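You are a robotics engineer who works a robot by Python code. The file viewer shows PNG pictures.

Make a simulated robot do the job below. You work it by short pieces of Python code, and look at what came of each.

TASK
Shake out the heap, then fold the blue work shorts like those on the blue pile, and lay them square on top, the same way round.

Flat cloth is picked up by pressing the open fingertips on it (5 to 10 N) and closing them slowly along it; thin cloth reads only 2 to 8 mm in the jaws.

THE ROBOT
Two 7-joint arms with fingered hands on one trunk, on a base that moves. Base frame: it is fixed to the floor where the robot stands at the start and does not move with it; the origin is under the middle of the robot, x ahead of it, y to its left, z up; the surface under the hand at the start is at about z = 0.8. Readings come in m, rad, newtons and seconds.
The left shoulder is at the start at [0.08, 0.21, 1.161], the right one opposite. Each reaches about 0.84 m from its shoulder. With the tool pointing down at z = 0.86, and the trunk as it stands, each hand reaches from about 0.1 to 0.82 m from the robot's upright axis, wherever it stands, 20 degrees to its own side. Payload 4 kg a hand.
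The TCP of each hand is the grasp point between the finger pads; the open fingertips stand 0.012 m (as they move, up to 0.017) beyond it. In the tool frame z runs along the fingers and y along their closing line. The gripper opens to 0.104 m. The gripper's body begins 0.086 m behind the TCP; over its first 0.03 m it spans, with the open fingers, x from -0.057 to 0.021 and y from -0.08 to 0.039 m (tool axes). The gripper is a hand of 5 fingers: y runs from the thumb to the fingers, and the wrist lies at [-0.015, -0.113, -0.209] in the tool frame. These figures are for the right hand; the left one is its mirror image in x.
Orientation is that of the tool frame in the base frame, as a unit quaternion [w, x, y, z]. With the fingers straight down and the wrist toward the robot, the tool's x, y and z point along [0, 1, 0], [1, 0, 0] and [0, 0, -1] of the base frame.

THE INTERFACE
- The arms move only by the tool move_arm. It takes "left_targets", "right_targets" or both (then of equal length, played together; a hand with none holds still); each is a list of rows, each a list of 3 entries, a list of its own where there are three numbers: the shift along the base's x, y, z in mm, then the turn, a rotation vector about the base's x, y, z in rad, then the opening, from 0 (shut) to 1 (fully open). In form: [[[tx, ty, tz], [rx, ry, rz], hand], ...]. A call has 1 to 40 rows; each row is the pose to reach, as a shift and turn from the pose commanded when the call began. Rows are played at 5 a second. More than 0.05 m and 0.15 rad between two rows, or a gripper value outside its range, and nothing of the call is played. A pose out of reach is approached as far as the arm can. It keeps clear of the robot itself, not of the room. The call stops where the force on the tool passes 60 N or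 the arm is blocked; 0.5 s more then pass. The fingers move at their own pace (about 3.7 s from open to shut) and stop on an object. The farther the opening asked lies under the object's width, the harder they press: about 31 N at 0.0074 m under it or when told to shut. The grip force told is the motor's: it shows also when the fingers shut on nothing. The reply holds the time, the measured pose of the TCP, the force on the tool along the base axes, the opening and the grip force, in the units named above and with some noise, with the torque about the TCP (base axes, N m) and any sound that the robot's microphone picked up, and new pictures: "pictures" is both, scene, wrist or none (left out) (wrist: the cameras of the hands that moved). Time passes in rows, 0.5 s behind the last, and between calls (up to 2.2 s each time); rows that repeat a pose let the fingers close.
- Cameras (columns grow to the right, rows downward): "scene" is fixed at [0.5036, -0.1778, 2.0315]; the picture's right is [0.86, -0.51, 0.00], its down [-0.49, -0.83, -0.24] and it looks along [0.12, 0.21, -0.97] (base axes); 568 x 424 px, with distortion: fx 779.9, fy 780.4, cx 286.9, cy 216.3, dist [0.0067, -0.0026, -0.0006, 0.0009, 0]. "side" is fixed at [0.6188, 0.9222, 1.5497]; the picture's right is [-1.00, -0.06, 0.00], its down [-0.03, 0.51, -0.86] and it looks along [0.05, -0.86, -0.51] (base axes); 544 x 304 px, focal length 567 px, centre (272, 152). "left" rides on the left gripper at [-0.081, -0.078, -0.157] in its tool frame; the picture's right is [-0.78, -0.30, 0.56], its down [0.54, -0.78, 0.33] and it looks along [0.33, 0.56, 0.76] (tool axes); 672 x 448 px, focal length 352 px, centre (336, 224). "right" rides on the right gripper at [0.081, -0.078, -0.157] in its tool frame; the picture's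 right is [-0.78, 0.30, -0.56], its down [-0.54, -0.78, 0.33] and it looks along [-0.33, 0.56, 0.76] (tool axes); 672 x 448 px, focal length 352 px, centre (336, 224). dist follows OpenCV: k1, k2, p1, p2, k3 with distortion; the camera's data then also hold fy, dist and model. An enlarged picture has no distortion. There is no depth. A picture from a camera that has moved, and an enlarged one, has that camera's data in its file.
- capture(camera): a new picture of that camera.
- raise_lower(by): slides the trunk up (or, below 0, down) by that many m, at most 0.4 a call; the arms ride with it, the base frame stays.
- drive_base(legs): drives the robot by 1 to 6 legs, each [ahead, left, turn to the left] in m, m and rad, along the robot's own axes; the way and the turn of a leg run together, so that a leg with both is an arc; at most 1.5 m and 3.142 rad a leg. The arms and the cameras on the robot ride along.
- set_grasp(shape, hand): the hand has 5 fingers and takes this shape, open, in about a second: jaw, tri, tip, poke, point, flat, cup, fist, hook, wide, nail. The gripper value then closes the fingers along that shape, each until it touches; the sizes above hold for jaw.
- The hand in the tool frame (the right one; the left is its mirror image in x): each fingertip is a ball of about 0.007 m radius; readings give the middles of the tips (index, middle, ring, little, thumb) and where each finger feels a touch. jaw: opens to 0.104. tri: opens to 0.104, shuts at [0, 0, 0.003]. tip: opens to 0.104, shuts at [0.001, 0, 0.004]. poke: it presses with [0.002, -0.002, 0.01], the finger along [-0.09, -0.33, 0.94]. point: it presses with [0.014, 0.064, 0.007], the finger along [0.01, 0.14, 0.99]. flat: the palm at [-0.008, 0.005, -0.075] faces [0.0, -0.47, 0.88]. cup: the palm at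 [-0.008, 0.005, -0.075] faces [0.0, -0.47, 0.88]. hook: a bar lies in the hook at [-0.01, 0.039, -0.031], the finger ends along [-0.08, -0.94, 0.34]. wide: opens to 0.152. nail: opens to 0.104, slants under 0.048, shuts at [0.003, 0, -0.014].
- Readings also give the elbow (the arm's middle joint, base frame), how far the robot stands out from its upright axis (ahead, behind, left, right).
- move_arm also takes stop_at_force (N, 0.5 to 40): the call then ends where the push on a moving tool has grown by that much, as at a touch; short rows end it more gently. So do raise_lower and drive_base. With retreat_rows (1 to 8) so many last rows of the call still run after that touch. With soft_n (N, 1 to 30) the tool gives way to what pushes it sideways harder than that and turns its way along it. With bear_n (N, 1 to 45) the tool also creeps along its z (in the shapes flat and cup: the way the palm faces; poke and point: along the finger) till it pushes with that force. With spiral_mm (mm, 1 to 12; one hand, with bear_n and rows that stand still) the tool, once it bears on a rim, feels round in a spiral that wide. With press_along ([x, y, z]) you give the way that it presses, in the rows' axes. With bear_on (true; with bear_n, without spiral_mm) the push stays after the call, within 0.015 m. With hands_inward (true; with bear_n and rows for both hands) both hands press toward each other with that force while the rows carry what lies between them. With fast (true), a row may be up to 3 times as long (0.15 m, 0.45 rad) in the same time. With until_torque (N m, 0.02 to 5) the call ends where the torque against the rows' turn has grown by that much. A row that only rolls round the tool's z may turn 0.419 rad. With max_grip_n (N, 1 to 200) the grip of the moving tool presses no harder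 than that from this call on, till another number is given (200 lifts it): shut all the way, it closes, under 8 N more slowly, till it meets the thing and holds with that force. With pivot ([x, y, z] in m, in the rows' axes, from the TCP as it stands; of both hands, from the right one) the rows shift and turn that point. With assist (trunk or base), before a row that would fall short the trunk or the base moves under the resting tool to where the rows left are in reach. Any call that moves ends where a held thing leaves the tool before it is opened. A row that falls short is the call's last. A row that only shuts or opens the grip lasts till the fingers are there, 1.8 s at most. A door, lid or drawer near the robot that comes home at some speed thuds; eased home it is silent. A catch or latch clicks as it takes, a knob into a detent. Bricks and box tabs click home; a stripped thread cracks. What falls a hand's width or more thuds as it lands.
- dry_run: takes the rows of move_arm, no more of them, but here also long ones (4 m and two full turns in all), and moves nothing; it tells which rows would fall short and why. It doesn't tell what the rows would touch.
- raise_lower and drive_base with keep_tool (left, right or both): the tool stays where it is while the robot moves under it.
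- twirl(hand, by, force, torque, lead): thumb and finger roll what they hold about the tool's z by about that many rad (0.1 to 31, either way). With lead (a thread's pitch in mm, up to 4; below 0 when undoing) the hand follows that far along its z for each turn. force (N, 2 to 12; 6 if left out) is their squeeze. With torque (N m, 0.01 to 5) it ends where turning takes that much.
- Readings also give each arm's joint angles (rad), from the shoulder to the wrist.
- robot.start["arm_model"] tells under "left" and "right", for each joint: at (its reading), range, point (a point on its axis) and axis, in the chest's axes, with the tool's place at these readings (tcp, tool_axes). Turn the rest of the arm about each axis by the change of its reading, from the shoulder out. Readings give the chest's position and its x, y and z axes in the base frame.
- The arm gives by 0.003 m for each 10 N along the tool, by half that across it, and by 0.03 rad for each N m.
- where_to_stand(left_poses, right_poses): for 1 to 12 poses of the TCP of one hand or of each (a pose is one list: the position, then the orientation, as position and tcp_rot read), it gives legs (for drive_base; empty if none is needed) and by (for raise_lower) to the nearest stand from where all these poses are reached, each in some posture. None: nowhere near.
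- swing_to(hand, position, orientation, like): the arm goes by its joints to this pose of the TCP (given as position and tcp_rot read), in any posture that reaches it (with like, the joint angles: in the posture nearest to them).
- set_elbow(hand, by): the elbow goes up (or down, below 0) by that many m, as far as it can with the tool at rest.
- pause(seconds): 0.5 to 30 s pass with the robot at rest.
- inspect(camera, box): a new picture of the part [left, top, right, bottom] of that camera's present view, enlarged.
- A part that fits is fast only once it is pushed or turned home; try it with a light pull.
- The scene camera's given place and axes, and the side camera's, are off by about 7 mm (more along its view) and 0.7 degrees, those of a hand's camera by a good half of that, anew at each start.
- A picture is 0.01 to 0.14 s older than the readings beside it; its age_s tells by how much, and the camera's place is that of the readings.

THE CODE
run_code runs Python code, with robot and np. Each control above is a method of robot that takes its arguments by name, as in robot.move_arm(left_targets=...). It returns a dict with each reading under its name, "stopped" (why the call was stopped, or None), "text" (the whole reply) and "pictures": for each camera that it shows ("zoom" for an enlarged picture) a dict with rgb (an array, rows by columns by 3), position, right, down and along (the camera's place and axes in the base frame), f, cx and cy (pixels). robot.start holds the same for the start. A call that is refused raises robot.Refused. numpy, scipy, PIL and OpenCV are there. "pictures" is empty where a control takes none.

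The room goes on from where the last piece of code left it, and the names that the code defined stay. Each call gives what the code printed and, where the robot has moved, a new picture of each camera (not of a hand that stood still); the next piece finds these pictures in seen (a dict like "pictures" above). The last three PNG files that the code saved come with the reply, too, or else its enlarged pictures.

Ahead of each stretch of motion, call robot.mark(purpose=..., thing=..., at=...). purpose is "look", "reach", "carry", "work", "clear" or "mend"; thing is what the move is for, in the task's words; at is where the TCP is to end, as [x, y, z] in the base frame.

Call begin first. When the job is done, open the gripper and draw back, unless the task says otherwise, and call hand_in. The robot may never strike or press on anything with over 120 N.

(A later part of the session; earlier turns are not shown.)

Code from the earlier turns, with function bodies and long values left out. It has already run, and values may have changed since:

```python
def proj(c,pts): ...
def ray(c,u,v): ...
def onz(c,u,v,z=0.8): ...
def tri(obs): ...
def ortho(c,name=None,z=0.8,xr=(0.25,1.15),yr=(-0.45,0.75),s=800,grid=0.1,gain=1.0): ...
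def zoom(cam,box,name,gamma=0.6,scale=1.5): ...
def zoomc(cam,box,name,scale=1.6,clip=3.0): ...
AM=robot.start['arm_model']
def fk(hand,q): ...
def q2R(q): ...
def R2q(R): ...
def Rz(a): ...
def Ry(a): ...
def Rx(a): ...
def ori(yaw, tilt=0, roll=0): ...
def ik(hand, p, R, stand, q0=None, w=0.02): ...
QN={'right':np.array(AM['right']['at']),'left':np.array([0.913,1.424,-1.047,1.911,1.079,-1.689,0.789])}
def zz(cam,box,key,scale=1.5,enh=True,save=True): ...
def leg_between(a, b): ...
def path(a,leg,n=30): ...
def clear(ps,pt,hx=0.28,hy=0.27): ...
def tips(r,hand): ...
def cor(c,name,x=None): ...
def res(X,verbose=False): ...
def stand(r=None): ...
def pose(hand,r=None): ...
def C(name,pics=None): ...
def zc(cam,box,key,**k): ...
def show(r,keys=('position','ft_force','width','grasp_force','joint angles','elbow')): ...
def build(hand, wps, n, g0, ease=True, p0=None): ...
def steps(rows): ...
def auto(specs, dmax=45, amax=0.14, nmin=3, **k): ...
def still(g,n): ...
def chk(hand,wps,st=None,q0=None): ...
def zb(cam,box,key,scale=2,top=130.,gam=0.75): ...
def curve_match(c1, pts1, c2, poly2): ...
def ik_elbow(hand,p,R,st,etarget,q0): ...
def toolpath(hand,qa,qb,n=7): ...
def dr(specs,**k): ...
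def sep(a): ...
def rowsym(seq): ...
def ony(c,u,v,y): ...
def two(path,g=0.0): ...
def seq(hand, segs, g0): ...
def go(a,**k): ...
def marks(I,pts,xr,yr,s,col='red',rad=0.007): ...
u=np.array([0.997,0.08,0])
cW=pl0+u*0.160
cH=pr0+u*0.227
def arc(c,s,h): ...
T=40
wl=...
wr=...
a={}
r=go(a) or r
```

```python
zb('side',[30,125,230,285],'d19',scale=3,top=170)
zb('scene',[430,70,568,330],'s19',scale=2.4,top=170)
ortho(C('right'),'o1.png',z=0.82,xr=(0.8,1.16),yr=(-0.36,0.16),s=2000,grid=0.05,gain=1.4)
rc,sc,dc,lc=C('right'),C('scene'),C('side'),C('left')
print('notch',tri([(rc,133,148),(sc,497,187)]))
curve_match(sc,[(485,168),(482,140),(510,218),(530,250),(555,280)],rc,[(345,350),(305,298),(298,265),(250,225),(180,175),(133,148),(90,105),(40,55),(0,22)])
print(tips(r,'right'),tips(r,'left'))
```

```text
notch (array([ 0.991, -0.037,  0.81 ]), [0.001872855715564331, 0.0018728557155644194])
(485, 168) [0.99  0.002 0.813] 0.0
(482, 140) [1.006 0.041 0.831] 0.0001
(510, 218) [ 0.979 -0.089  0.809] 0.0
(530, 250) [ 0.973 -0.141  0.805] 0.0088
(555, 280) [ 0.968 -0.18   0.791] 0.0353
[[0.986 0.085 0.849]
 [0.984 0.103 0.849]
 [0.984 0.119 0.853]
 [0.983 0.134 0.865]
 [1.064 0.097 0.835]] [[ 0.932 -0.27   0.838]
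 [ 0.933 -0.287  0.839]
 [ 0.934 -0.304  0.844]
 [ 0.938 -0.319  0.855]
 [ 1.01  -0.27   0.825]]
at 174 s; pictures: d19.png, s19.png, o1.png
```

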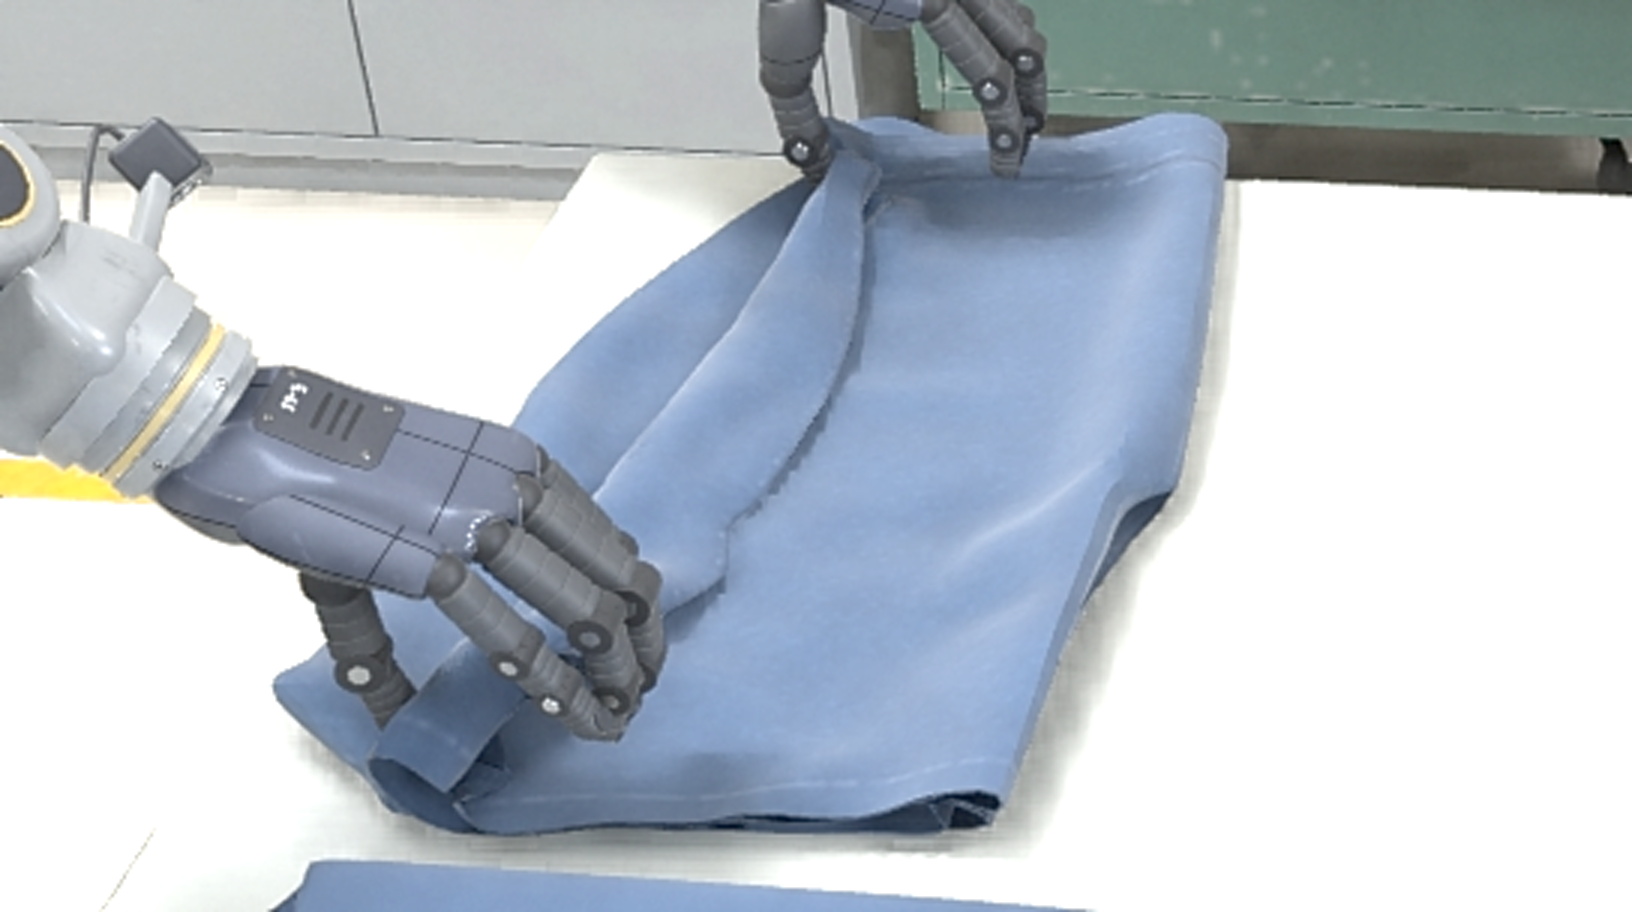

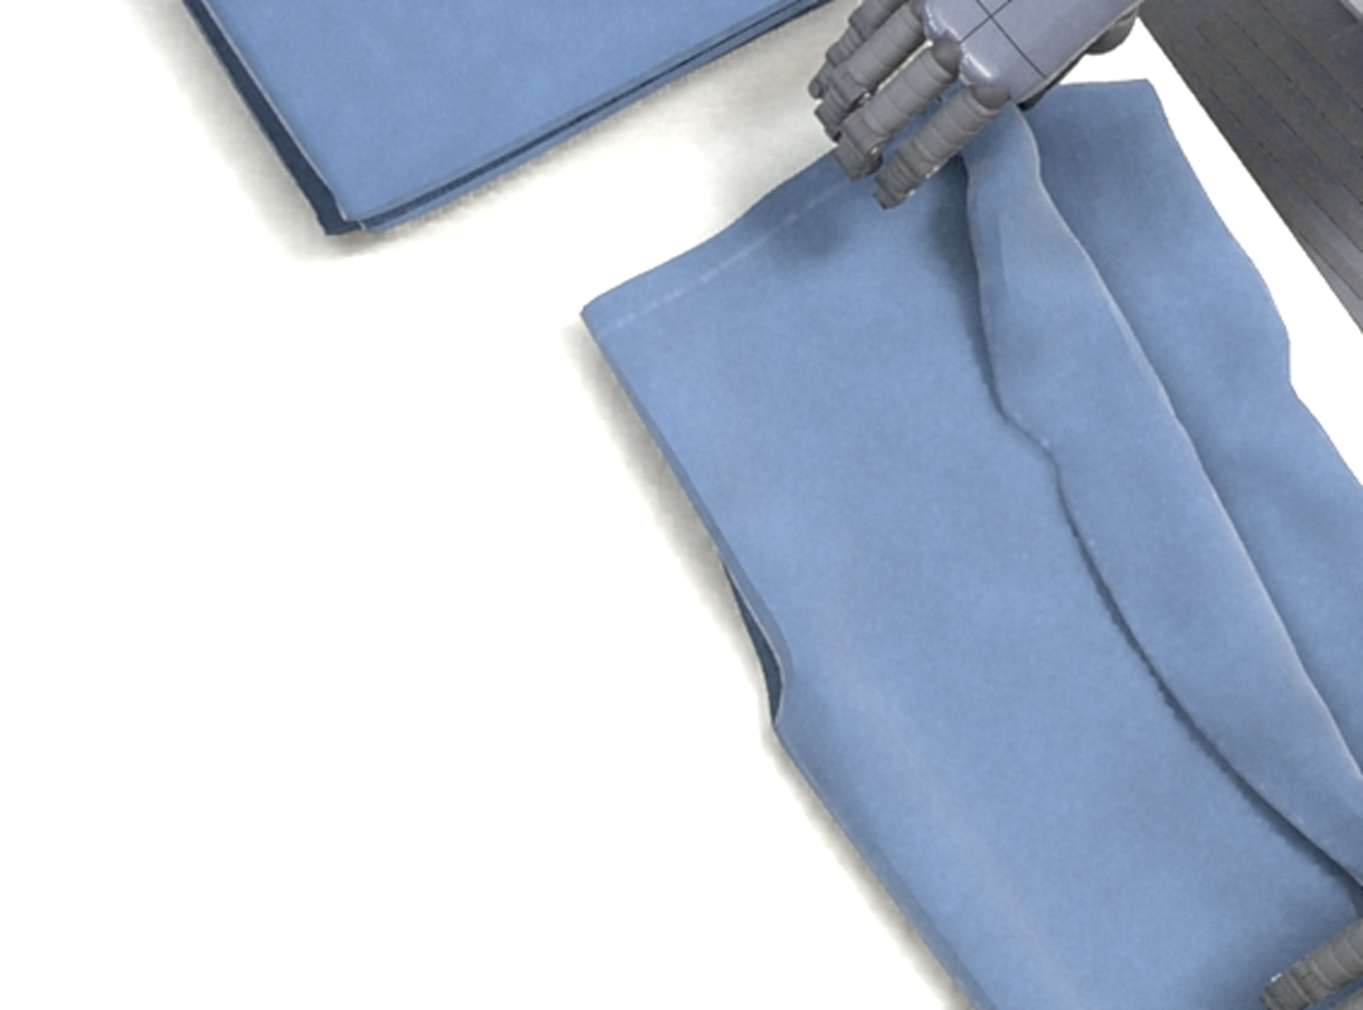

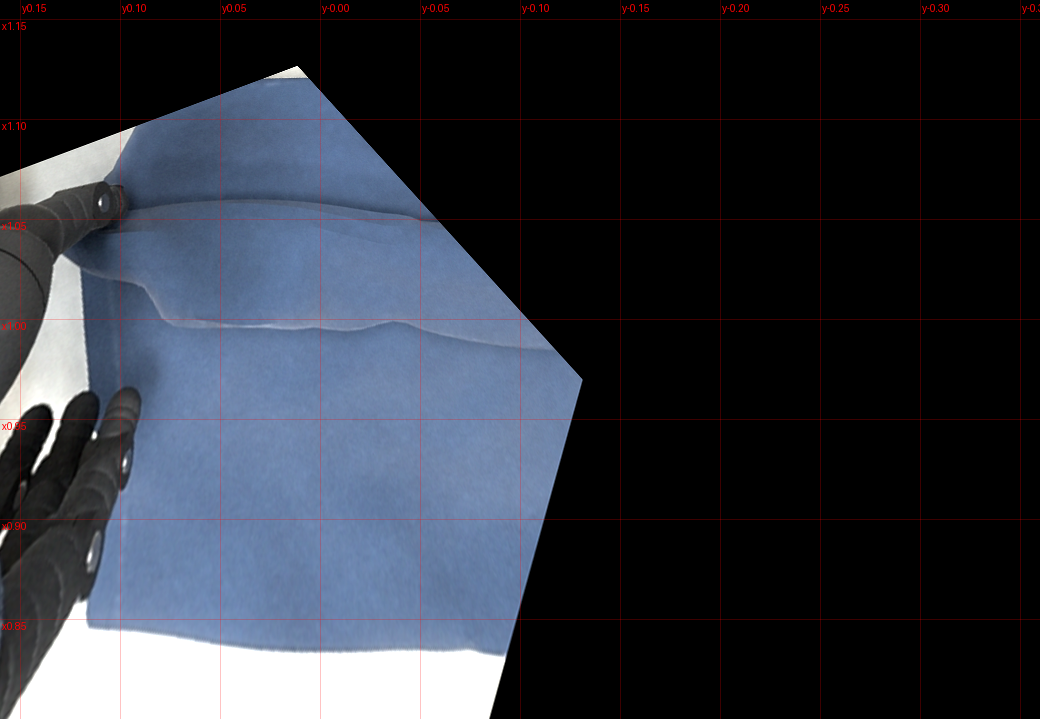

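```python
def tip_pose(hand,tip,R,g):
    sx=0.006 if hand=='right' else -0.006
    return (np.array(tip)-R@np.array([sx,0.007+0.051*g,0.0035]),R,g)
Rs=ori(182,-12)
wr=[(0.22,*tip_pose('right',[0.992,0.075,0.825],ori(184,-4),0.75)),(0.45,*tip_pose('right',[1.03,0.06,0.820],Rs,0.9)),(0.72,*tip_pose('right',[1.07,0.02,0.821],Rs,0.9)),(1,*tip_pose('right',[1.108,-0.03,0.824],Rs,0.9))]
wl=[(0.22,*tip_pose('left',[0.945,-0.262,0.824],ori(184,-4),0.75)),(0.45,*tip_pose('left',[0.985,-0.256,0.820],Rs,0.9)),(0.72,*tip_pose('left',[1.025,-0.25,0.820],Rs,0.9)),(1,*tip_pose('left',[1.07,-0.245,0.824],Rs,0.9))]
chk('right',wr);chk('left',wl)
robot.mark(purpose='work',thing='smooth the side seam of the blue work shorts outward',at=list(map(float,wr[-1][1])))
a=auto({'left':(wl,0.62),'right':(wr,0.62)},dmax=17,amax=0.08)
r=go(a) or r
```

```text
right [1.036 0.084 0.832] q [ 0.498  1.175 -1.684  1.807  0.594 -1.469  1.433] err 0.000 0.000 elbow [1.146 0.406 1.044] wrist [1.134 0.106 1.048]
right [1.081 0.068 0.834] q [ 0.415  1.159 -1.618  1.82   0.727 -1.593  1.485] err 0.000 0.000 elbow [1.14  0.385 1.038] wrist [1.148 0.085 1.063]
right [1.121 0.028 0.835] q [ 0.243  1.136 -1.598  1.824  0.708 -1.686  1.627] err 0.000 0.000 elbow [1.13  0.338 1.031] wrist [1.188 0.045 1.064]
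right [ 1.159 -0.022  0.838] q [ 0.014  1.132 -1.548  1.755  0.714 -1.761  1.751] err 0.000 0.000 elbow [1.127 0.276 1.029] wrist [ 1.226 -0.005  1.067]
left [ 0.99  -0.265  0.831] q [ 1.028  1.342 -1.726  1.516  1.037 -0.907  0.59 ] err 0.000 0.000 elbow [ 1.357 -0.404  1.091] wrist [ 1.09  -0.273  1.047]
left [ 1.036 -0.26   0.834] q [ 1.072  1.389 -1.733  1.591  1.168 -1.03   0.524] err 0.000 0.000 elbow [ 1.368 -0.41   1.105] wrist [ 1.104 -0.273  1.063]
left [ 1.076 -0.254  0.834] q [ 1.184  1.389 -1.77   1.752  1.115 -1.039  0.586] err 0.000 0.000 elbow [ 1.4   -0.418  1.105] wrist [ 1.144 -0.267  1.063]
left [ 1.121 -0.249  0.838] q [ 1.317  1.398 -1.809  1.92   1.07  -1.049  0.631] err 0.000 0.000 elbow [ 1.439 -0.424  1.109] wrist [ 1.189 -0.262  1.067]
left_targets 18 rows, max step [14.945  0.055]
right_targets 18 rows, max step [15.989  0.055]
t 177.9 stopped None chest [1.5033, 0.0914, 1.1581]
left position=[1.1214, -0.2497, 0.8384] ft_force=[-1.2, 1.3, 0.4] width=0.0962 grasp_force=0.1 joint angles=[1.314, 1.449, -1.847, 1.929, 1.084, -0.998, 0.667] elbow=[1.437, -0.424, 1.127]
right position=[1.1587, -0.0223, 0.8383] ft_force=[-0.4, 0.8, -1.7] width=0.094 grasp_force=0.0 joint angles=[0.005, 1.136, -1.555, 1.756, 0.71, -1.765, 1.761] elbow=[1.126, 0.276, 1.032]
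  | left joints allow a turn about the tool's z of: [3.316, -2.443]
  | right joints allow a turn about the tool's z of: [1.571, -4.189]
at 178 s; pictures: scene, right, left, side
```

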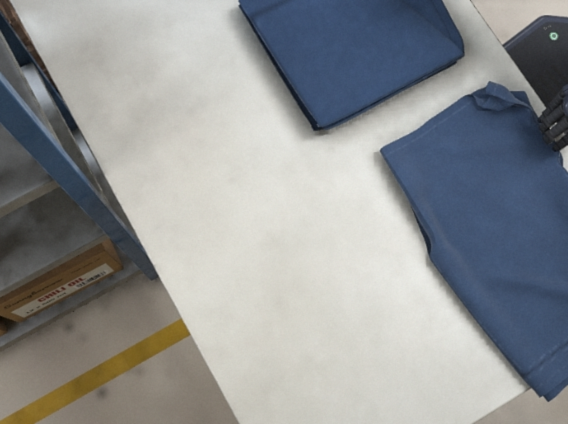

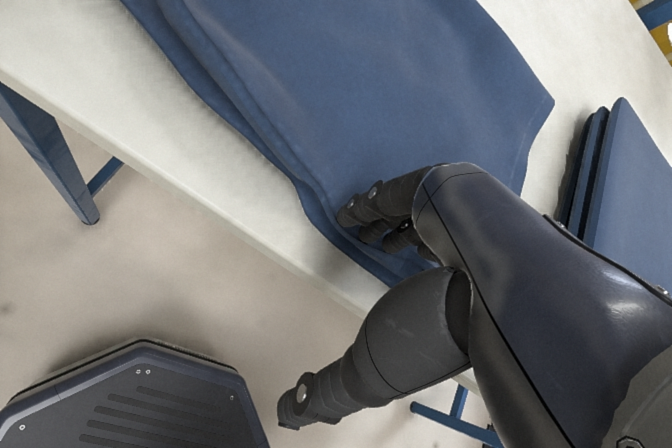

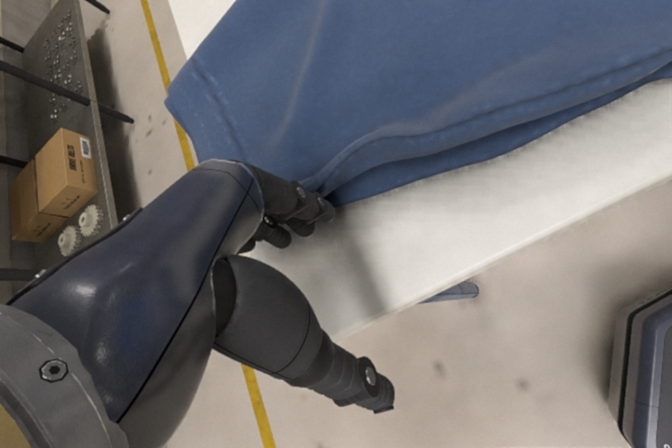

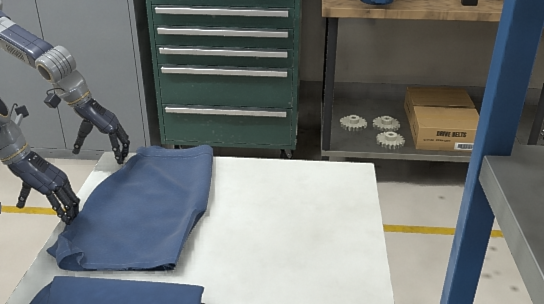

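```python
zb('side',[35,190,135,285],'d20',scale=2.6,top=160)
zb('scene',[455,65,568,175],'s20',scale=2,top=170)
zb('left',[150,20,672,260],'l20',scale=2.2,top=160)
```

```text
at 178 s; pictures: d20.png, s20.png, l20.png
```

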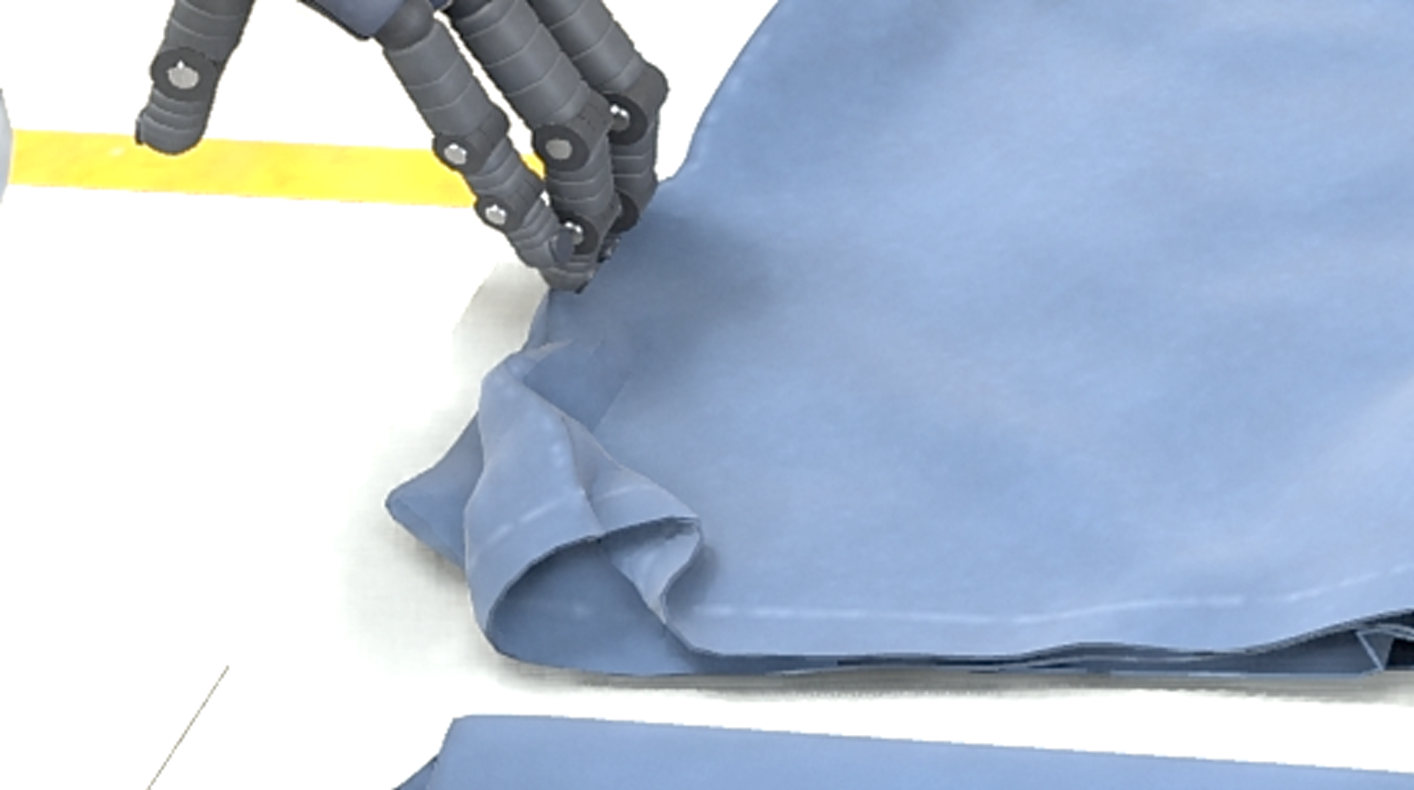

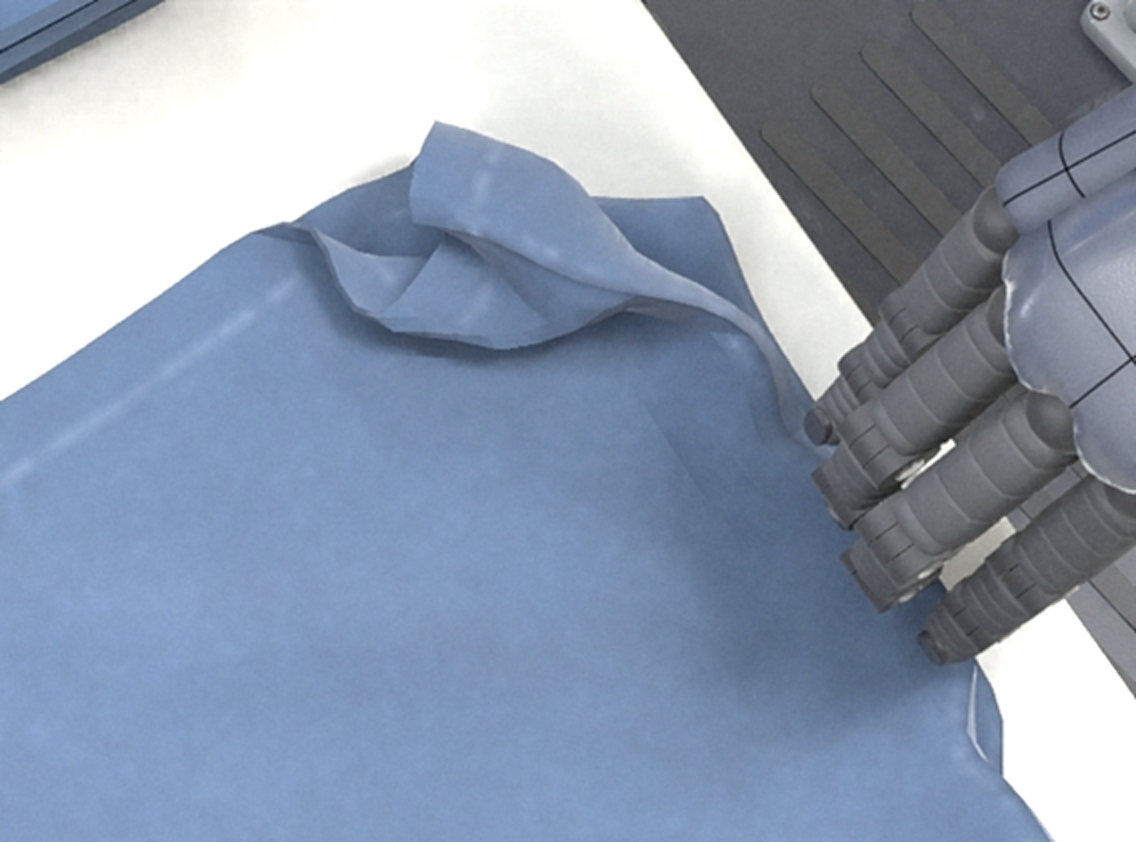

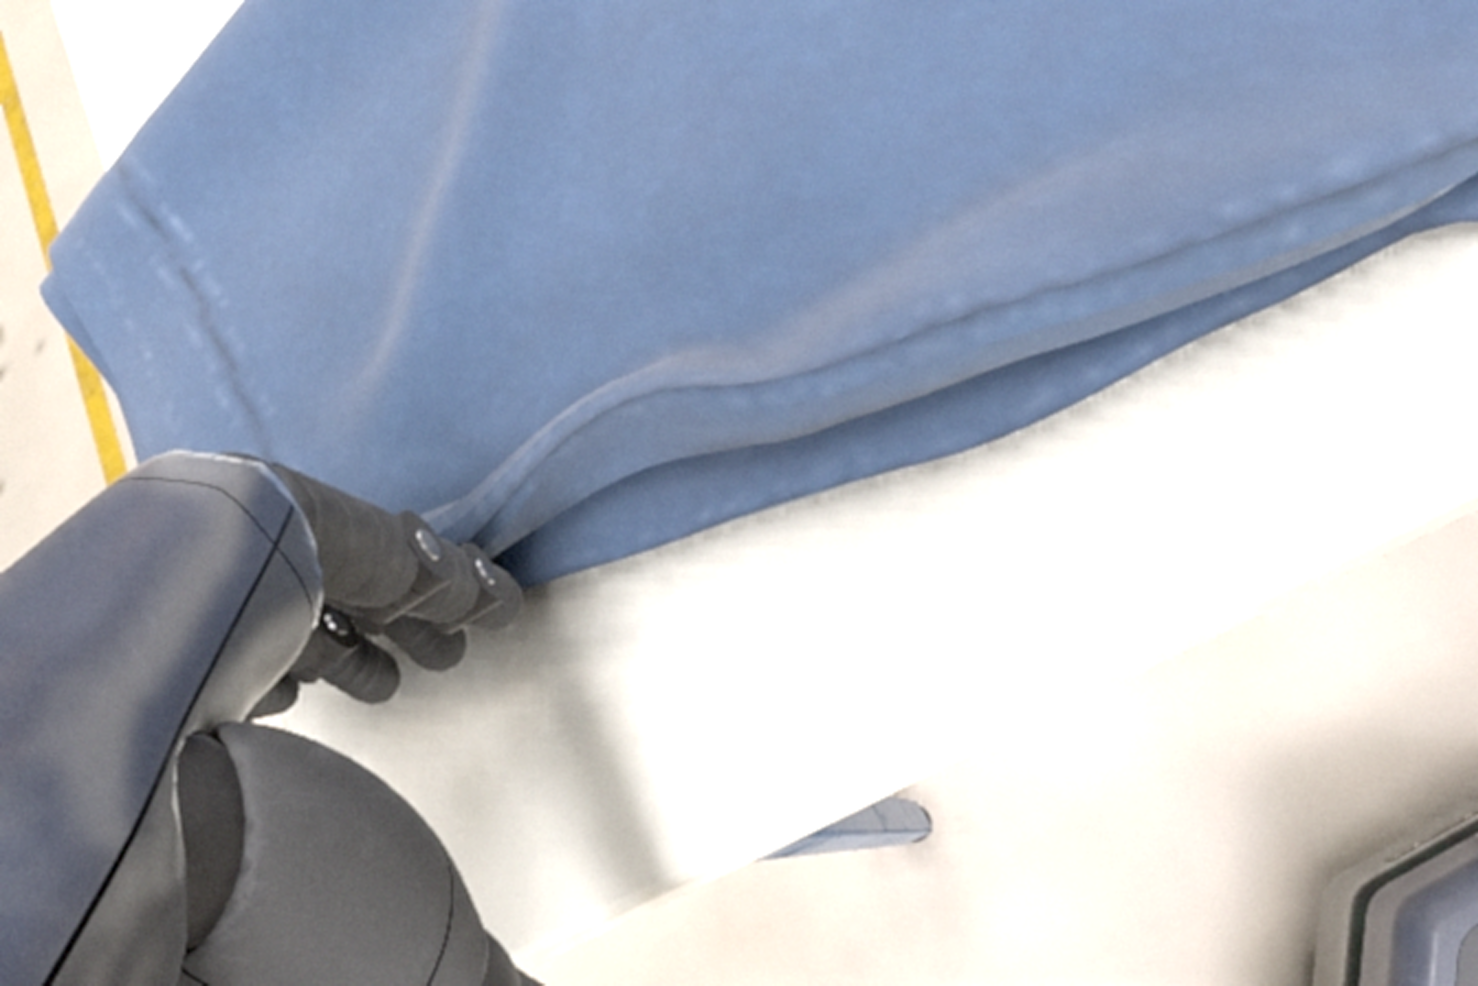

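```python
Rs=ori(182,-14)
wr=[(0.17,*tip_pose('right',[1.085,-0.015,0.858],Rs,0.95)),(0.42,*tip_pose('right',[1.005,0.06,0.858],Rs,1.0)),(0.55,*tip_pose('right',[0.995,0.082,0.823],Rs,1.0)),(0.70,*tip_pose('right',[1.04,0.086,0.819],Rs,1.0)),(0.86,*tip_pose('right',[1.09,0.09,0.822],Rs,1.0)),(1,*tip_pose('right',[1.135,0.092,0.826],Rs,1.0))]
wl=[(0.3,[1.135,-0.27,0.89],ori(180,-6),0.8),(1,[1.10,-0.33,0.95],ori(160,5),0.6)]
chk('right',wr)
robot.mark(purpose='work',thing='smooth the hem corner of the blue work shorts',at=list(map(float,wr[-1][1])))
a=auto({'left':(wl,0.9),'right':(wr,0.9)},dmax=27,amax=0.1,ease=False)
r=go(a) or r
zb('side',[35,190,135,285],'d20',scale=2.6,top=160)
zb('scene',[455,65,568,175],'s20',scale=2,top=170)
```

```text
right [ 1.138 -0.007  0.875] q [ 0.086  1.196 -1.464  1.772  0.817 -1.792  1.655] err 0.000 0.000 elbow [1.12  0.295 1.048] wrist [1.197 0.01  1.105]
right [1.06  0.068 0.875] q [ 0.398  1.216 -1.477  1.765  0.842 -1.656  1.377] err 0.000 0.000 elbow [1.133 0.381 1.053] wrist [1.119 0.085 1.106]
right [1.05 0.09 0.84] q [ 0.492  1.159 -1.563  1.753  0.779 -1.556  1.329] err 0.000 0.000 elbow [1.149 0.403 1.039] wrist [1.109 0.107 1.071]
right [1.095 0.094 0.836] q [ 0.523  1.118 -1.623  1.901  0.729 -1.621  1.438] err 0.000 0.000 elbow [1.156 0.409 1.029] wrist [1.154 0.111 1.067]
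right [1.145 0.098 0.839] q [ 0.527  1.081 -1.678  2.056  0.686 -1.716  1.565] err 0.000 0.000 elbow [1.161 0.408 1.02 ] wrist [1.204 0.115 1.07 ]
right [1.19  0.1   0.843] q [ 0.49   1.04  -1.722  2.176  0.647 -1.818  1.691] err 0.000 0.000 elbow [1.162 0.398 1.01 ] wrist [1.249 0.117 1.074]
left_targets 20 rows, max step [10.952  0.039]
right_targets 20 rows, max step [26.161  0.016]
t 182.3 stopped None chest [1.5038, 0.0917, 1.1562]
left position=[1.0994, -0.3297, 0.9498] ft_force=[-0.3, 1.1, 0.4] width=0.0611 grasp_force=0.0 joint angles=[1.588, 1.484, -1.525, 1.759, 1.756, -0.935, -0.396] elbow=[1.519, -0.418, 1.129]
right position=[1.1905, 0.1003, 0.8441] ft_force=[-0.6, 0.4, -1.1] width=0.098 grasp_force=0.0 joint angles=[0.473, 1.052, -1.716, 2.187, 0.653, -1.831, 1.71] elbow=[1.158, 0.397, 1.01]
  | left joints allow a turn about the tool's z of: [2.793, -2.967]
  | right joints allow a turn about the tool's z of: [1.222, -4.538]
at 182 s; pictures: scene, right, left, side, d20.png, s20.png
```

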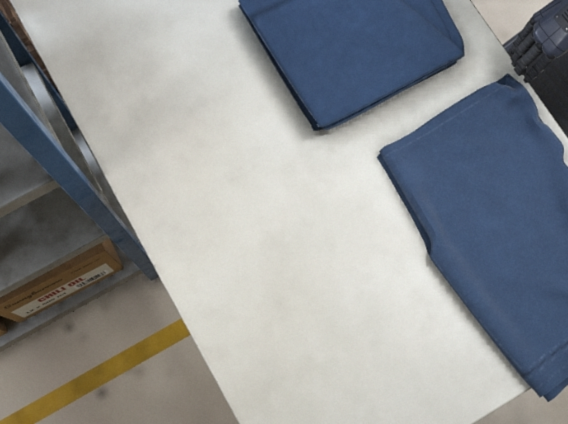

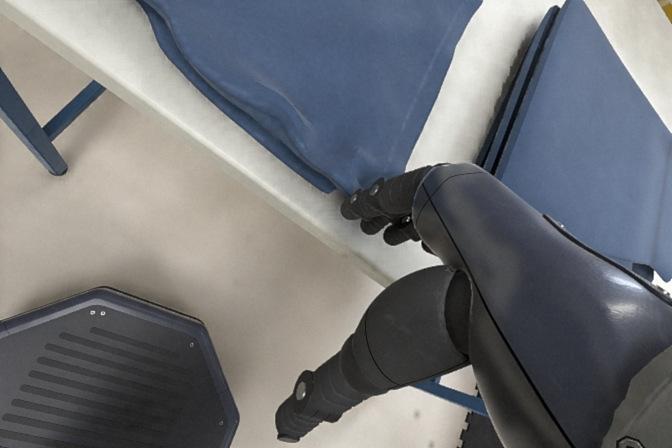

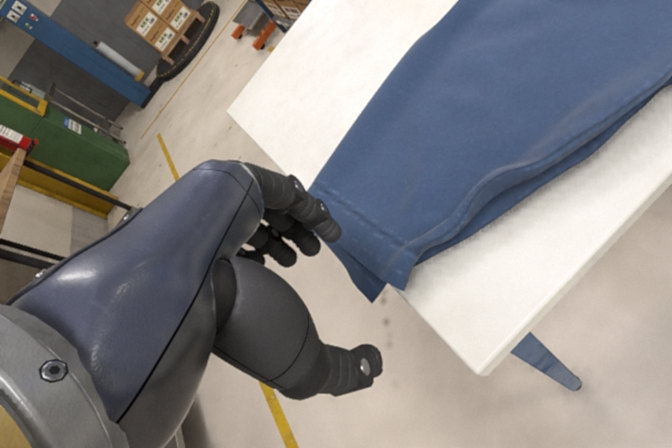

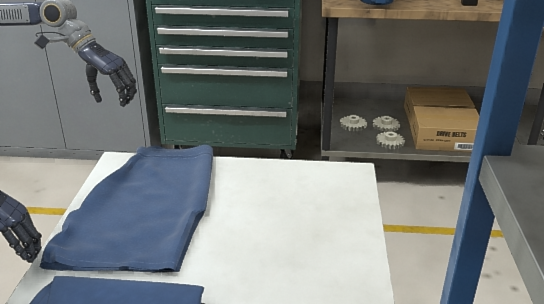

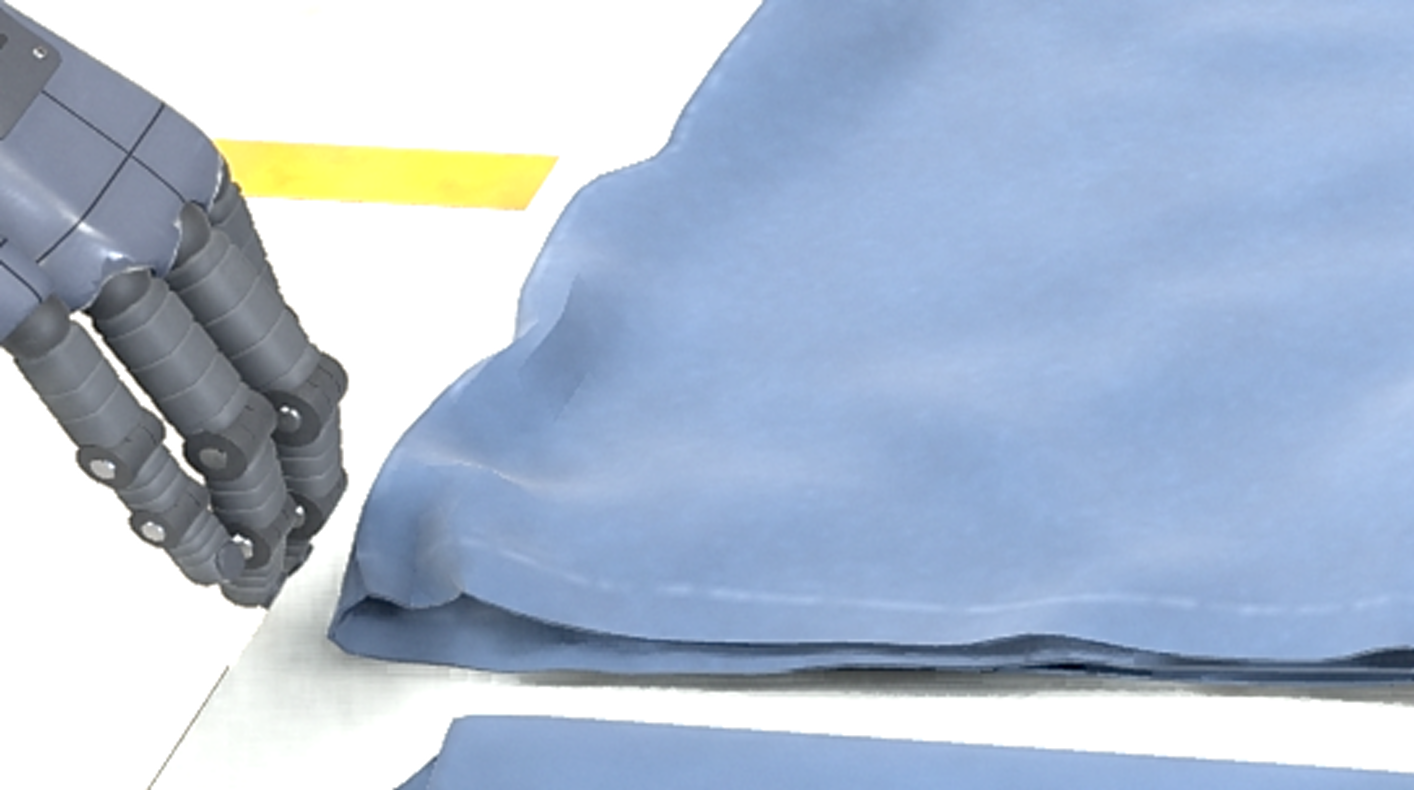

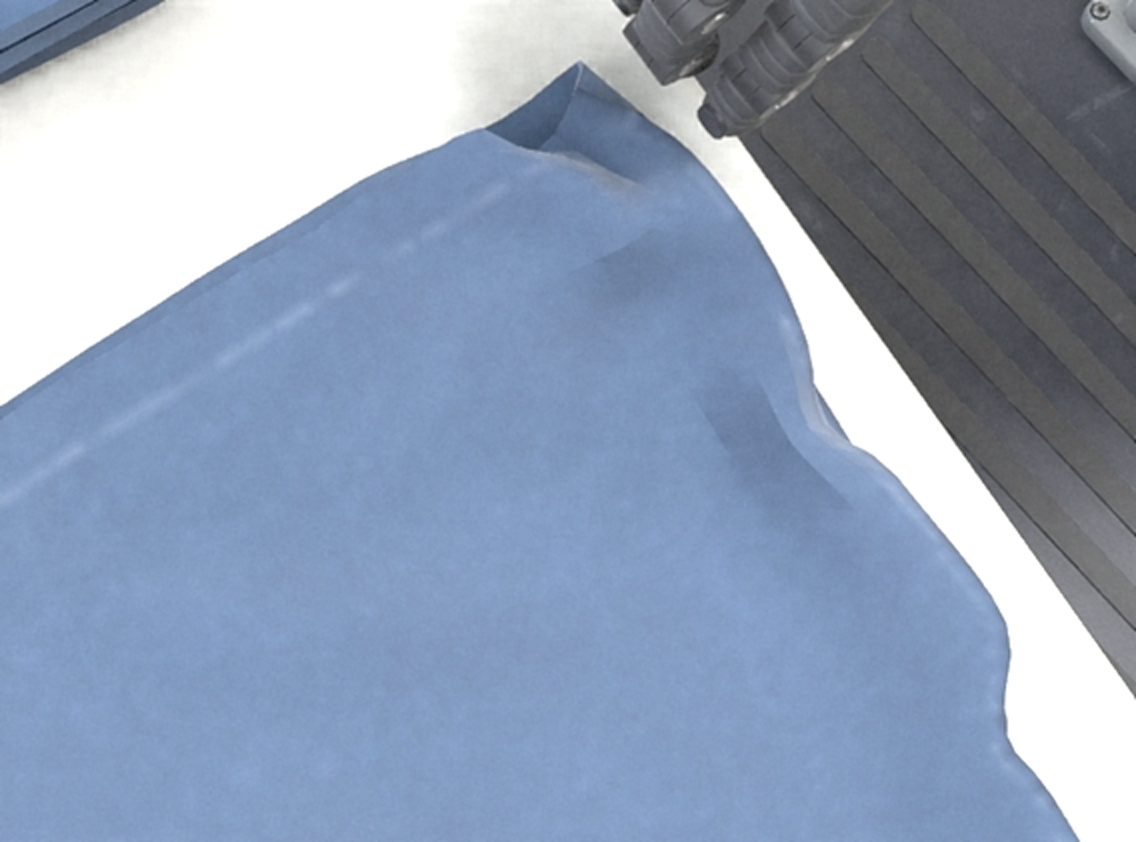

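```python
xr_,yr_=(0.78,1.18),(-0.42,0.18)
ortho(C('scene'),'o1.png',z=0.81,xr=xr_,yr=yr_,s=1700,grid=0.05,gain=1.3)
ortho(C('left'),'o2.png',z=0.812,xr=xr_,yr=yr_,s=1700,grid=0.05,gain=1.3)
zb('left',[290,160,470,320],'l21',scale=1.8,top=170)
def best_posture(hand,p,R,st,q0=None):
    # best margin over elbow swivel, wrist branch q6<0
    c=np.array([st[0],st[1],st[3]]); Cm=Rz(st[2]); sgn=1 if hand=='left' else -1
    out=[]
    for et in ([0.15,0.5,-0.1],[0.2,0.4,-0.25],[0.25,0.25,-0.28]):
        e_=Cm@np.array([et[0],sgn*et[1],et[2]])+c
        q,e,er,pts=ik_elbow(hand,p,R,st,e_,QN[hand] if q0 is None else q0)
        out.append((e+er*0.1,q,pts[3]))
    return out
```

```text
at 182 s; pictures: o1.png, o2.png, l21.png
```

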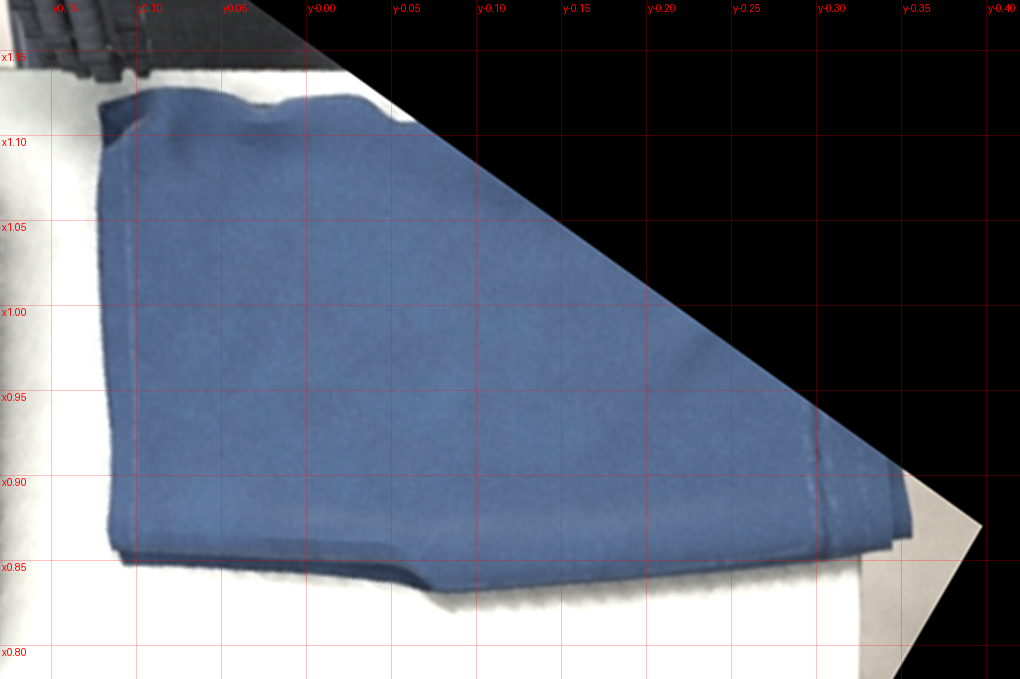

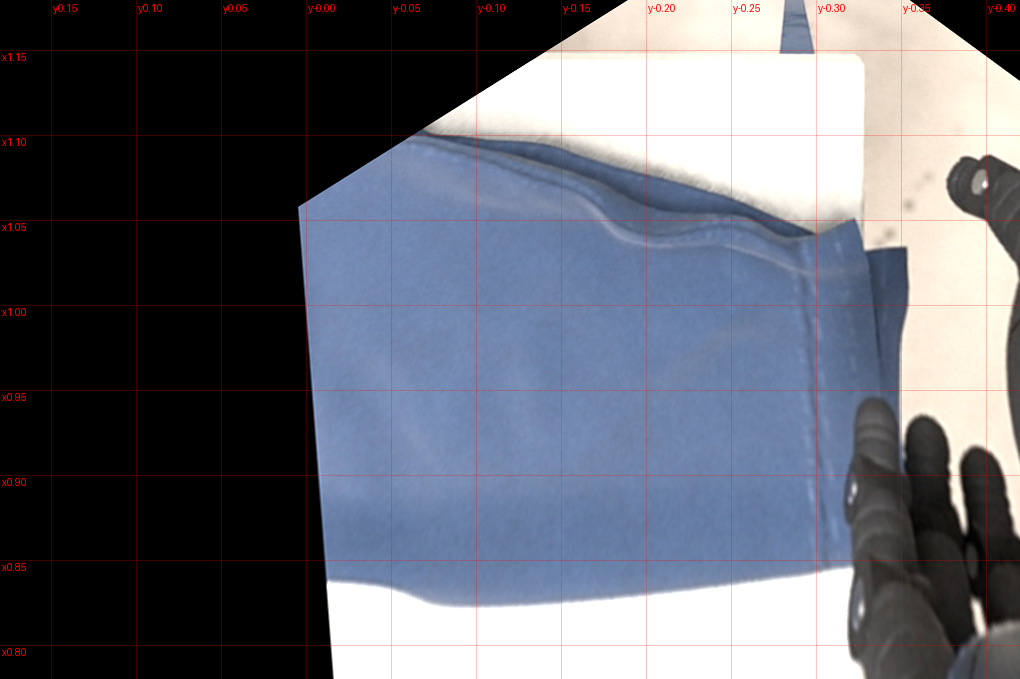

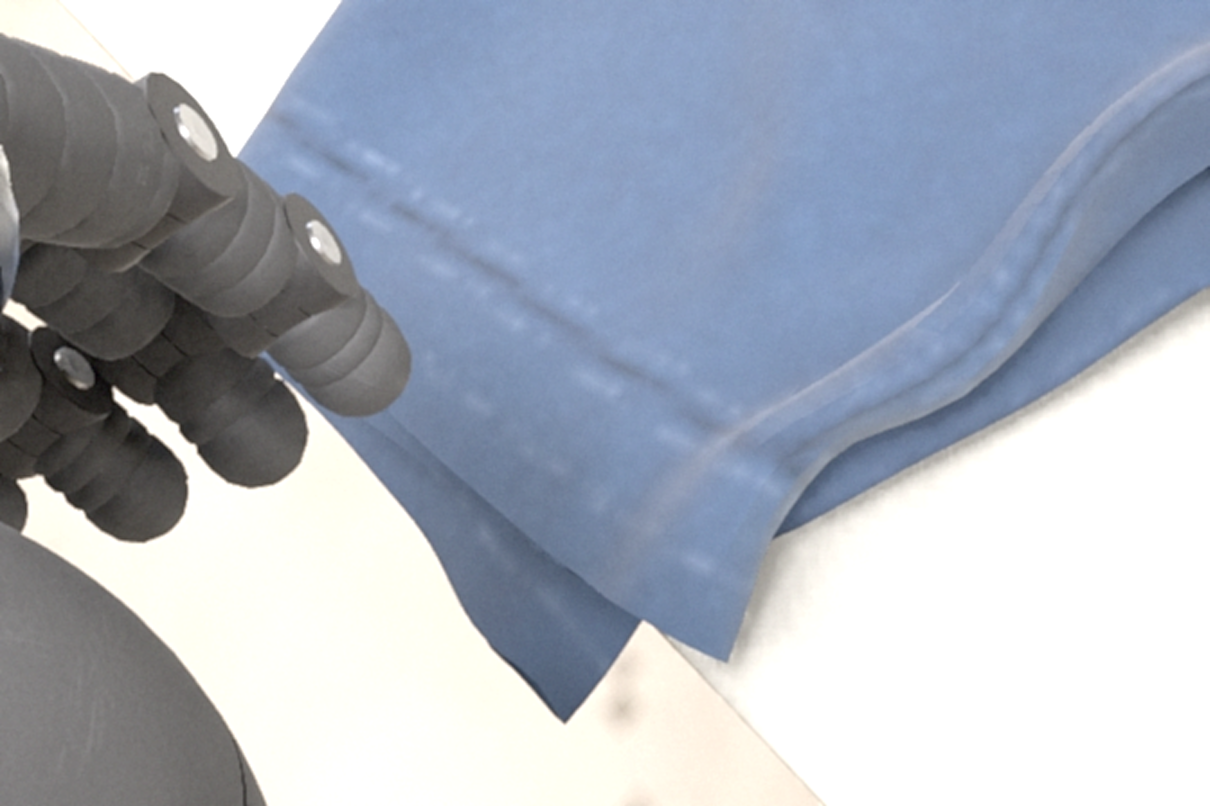

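```python
def track(hand,poses,st,verbose=False):
    q=QN[hand].copy(); worst=0; mq6=0; marg=9; rg=np.array(AM[hand]['range']); Q=[]
    for p,R in poses:
        q,e,er,pts=ik(hand,p,R,st,q0=0.6*q+0.4*np.array([0.6,1.0,-1.0,1.4,0.7,-1.1,0.6]),w=0.03)
        worst=max(worst,e+0.1*er); mq6=max(mq6,abs(q[5])); marg=min(marg,np.min(np.minimum(q-rg[:,0],rg[:,1]-q))); Q.append(q)
        if verbose: print('   ',hand,np.array(p),q,'%.3f'%(e+0.1*er),pts[3])
    return '%s err %.3f q6 %.2f marg %.2f q2min %.2f'%(hand[0],worst,mq6,marg,min(x[1] for x in Q))
PC=[([0.955,-0.375,0.805],ori(90,60)),([0.955,-0.31,0.825],ori(90,60)),([0.91,-0.585,0.86],ori(90,35)),([0.91,-0.36,1.03],ori(90,10)),([0.91,-0.135,0.84],ori(90,-8))]
PDl=[([0.83,-0.39,0.80],ori(90,60)),([0.83,-0.33,0.825],ori(90,60)),([0.83,-0.15,1.12],ori(90,45))]
PDr=[([p[0]+0.215,p[1],p[2]],R) for p,R in PDl]
PEl=[([0.815,0.43,1.13],ori(90,55)),([0.815,0.32,1.0],ori(90,55)),([0.815,0.21,0.875],ori(90,55)),([0.815,0.14,0.89],ori(90,55))]
PEr=[([p[0]+0.215,p[1],p[2]],R) for p,R in PEl]
for st in [(1.40,-0.62,135,1.12),(1.35,-0.70,125,1.12),(1.30,-0.78,120,1.12),(1.22,-0.85,110,1.12),(1.05,-0.9,95,1.12)]:
    print(st,'| C',track('left',PC,st),'| D',track('left',PDl,st),track('right',PDr,st))
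for st in [(1.41,-0.2,120,1.12),(1.41,-0.2,135,1.12),(1.41,-0.12,130,1.12),(1.40,-0.05,135,1.12),(1.40,-0.05,145,1.12),(1.36,0.0,135,1.12),(1.36,0.0,120,1.12)]:
    print(st,'| E',track('left',PEl,st),track('right',PEr,st))
```

```text
(1.4, -0.62, 135, 1.12) | C l err 0.000 q6 1.84 marg 0.16 q2min -0.02 | D l err 0.000 q6 1.28 marg 0.73 q2min 0.39 r err 0.001 q6 1.98 marg 0.03 q2min 0.63
(1.35, -0.7, 125, 1.12) | C l err 0.001 q6 1.85 marg 0.15 q2min -0.18 | D l err 0.000 q6 1.12 marg 0.88 q2min 0.23 r err 0.000 q6 1.98 marg 0.03 q2min 0.56
(1.3, -0.78, 120, 1.12) | C l err 0.023 q6 1.69 marg 0.03 q2min -0.22 | D l err 0.000 q6 0.90 marg 0.85 q2min 0.17 r err 0.000 q6 1.98 marg 0.03 q2min 0.55
(1.22, -0.85, 110, 1.12) | C l err 0.032 q6 1.76 marg 0.03 q2min -0.55 | D l err 0.000 q6 0.71 marg 0.83 q2min 0.02 r err 0.000 q6 1.98 marg 0.03 q2min 0.77
(1.05, -0.9, 95, 1.12) | C l err 0.023 q6 1.91 marg 0.03 q2min -0.87 | D l err 0.000 q6 0.85 marg 0.93 q2min -0.23 r err 0.000 q6 1.78 marg 0.23 q2min 0.91
(1.41, -0.2, 120, 1.12) | E l err 0.001 q6 1.14 marg 0.34 q2min 0.50 r err 0.000 q6 1.98 marg 0.03 q2min 1.00
(1.41, -0.2, 135, 1.12) | E l err 0.033 q6 1.04 marg 0.03 q2min 0.62 r err 0.000 q6 1.98 marg 0.03 q2min 0.73
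(1.41, -0.12, 130, 1.12) | E l err 0.000 q6 1.23 marg 0.59 q2min 0.49 r err 0.000 q6 1.98 marg 0.03 q2min 0.80
(1.4, -0.05, 135, 1.12) | E l err 0.000 q6 1.34 marg 0.66 q2min 0.45 r err 0.000 q6 1.98 marg 0.03 q2min 0.72
(1.4, -0.05, 145, 1.12) | E l err 0.000 q6 1.26 marg 0.58 q2min 0.54 r err 0.000 q6 1.98 marg 0.03 q2min 0.61
(1.36, 0.0, 135, 1.12) | E l err 0.000 q6 1.47 marg 0.53 q2min 0.32 r err 0.000 q6 1.98 marg 0.03 q2min 0.68
(1.36, 0.0, 120, 1.12) | E l err 0.000 q6 1.67 marg 0.34 q2min 0.24 r err 0.001 q6 1.98 marg 0.03 q2min 0.78
at 182 s; pictures: none, as the robot has not moved
```

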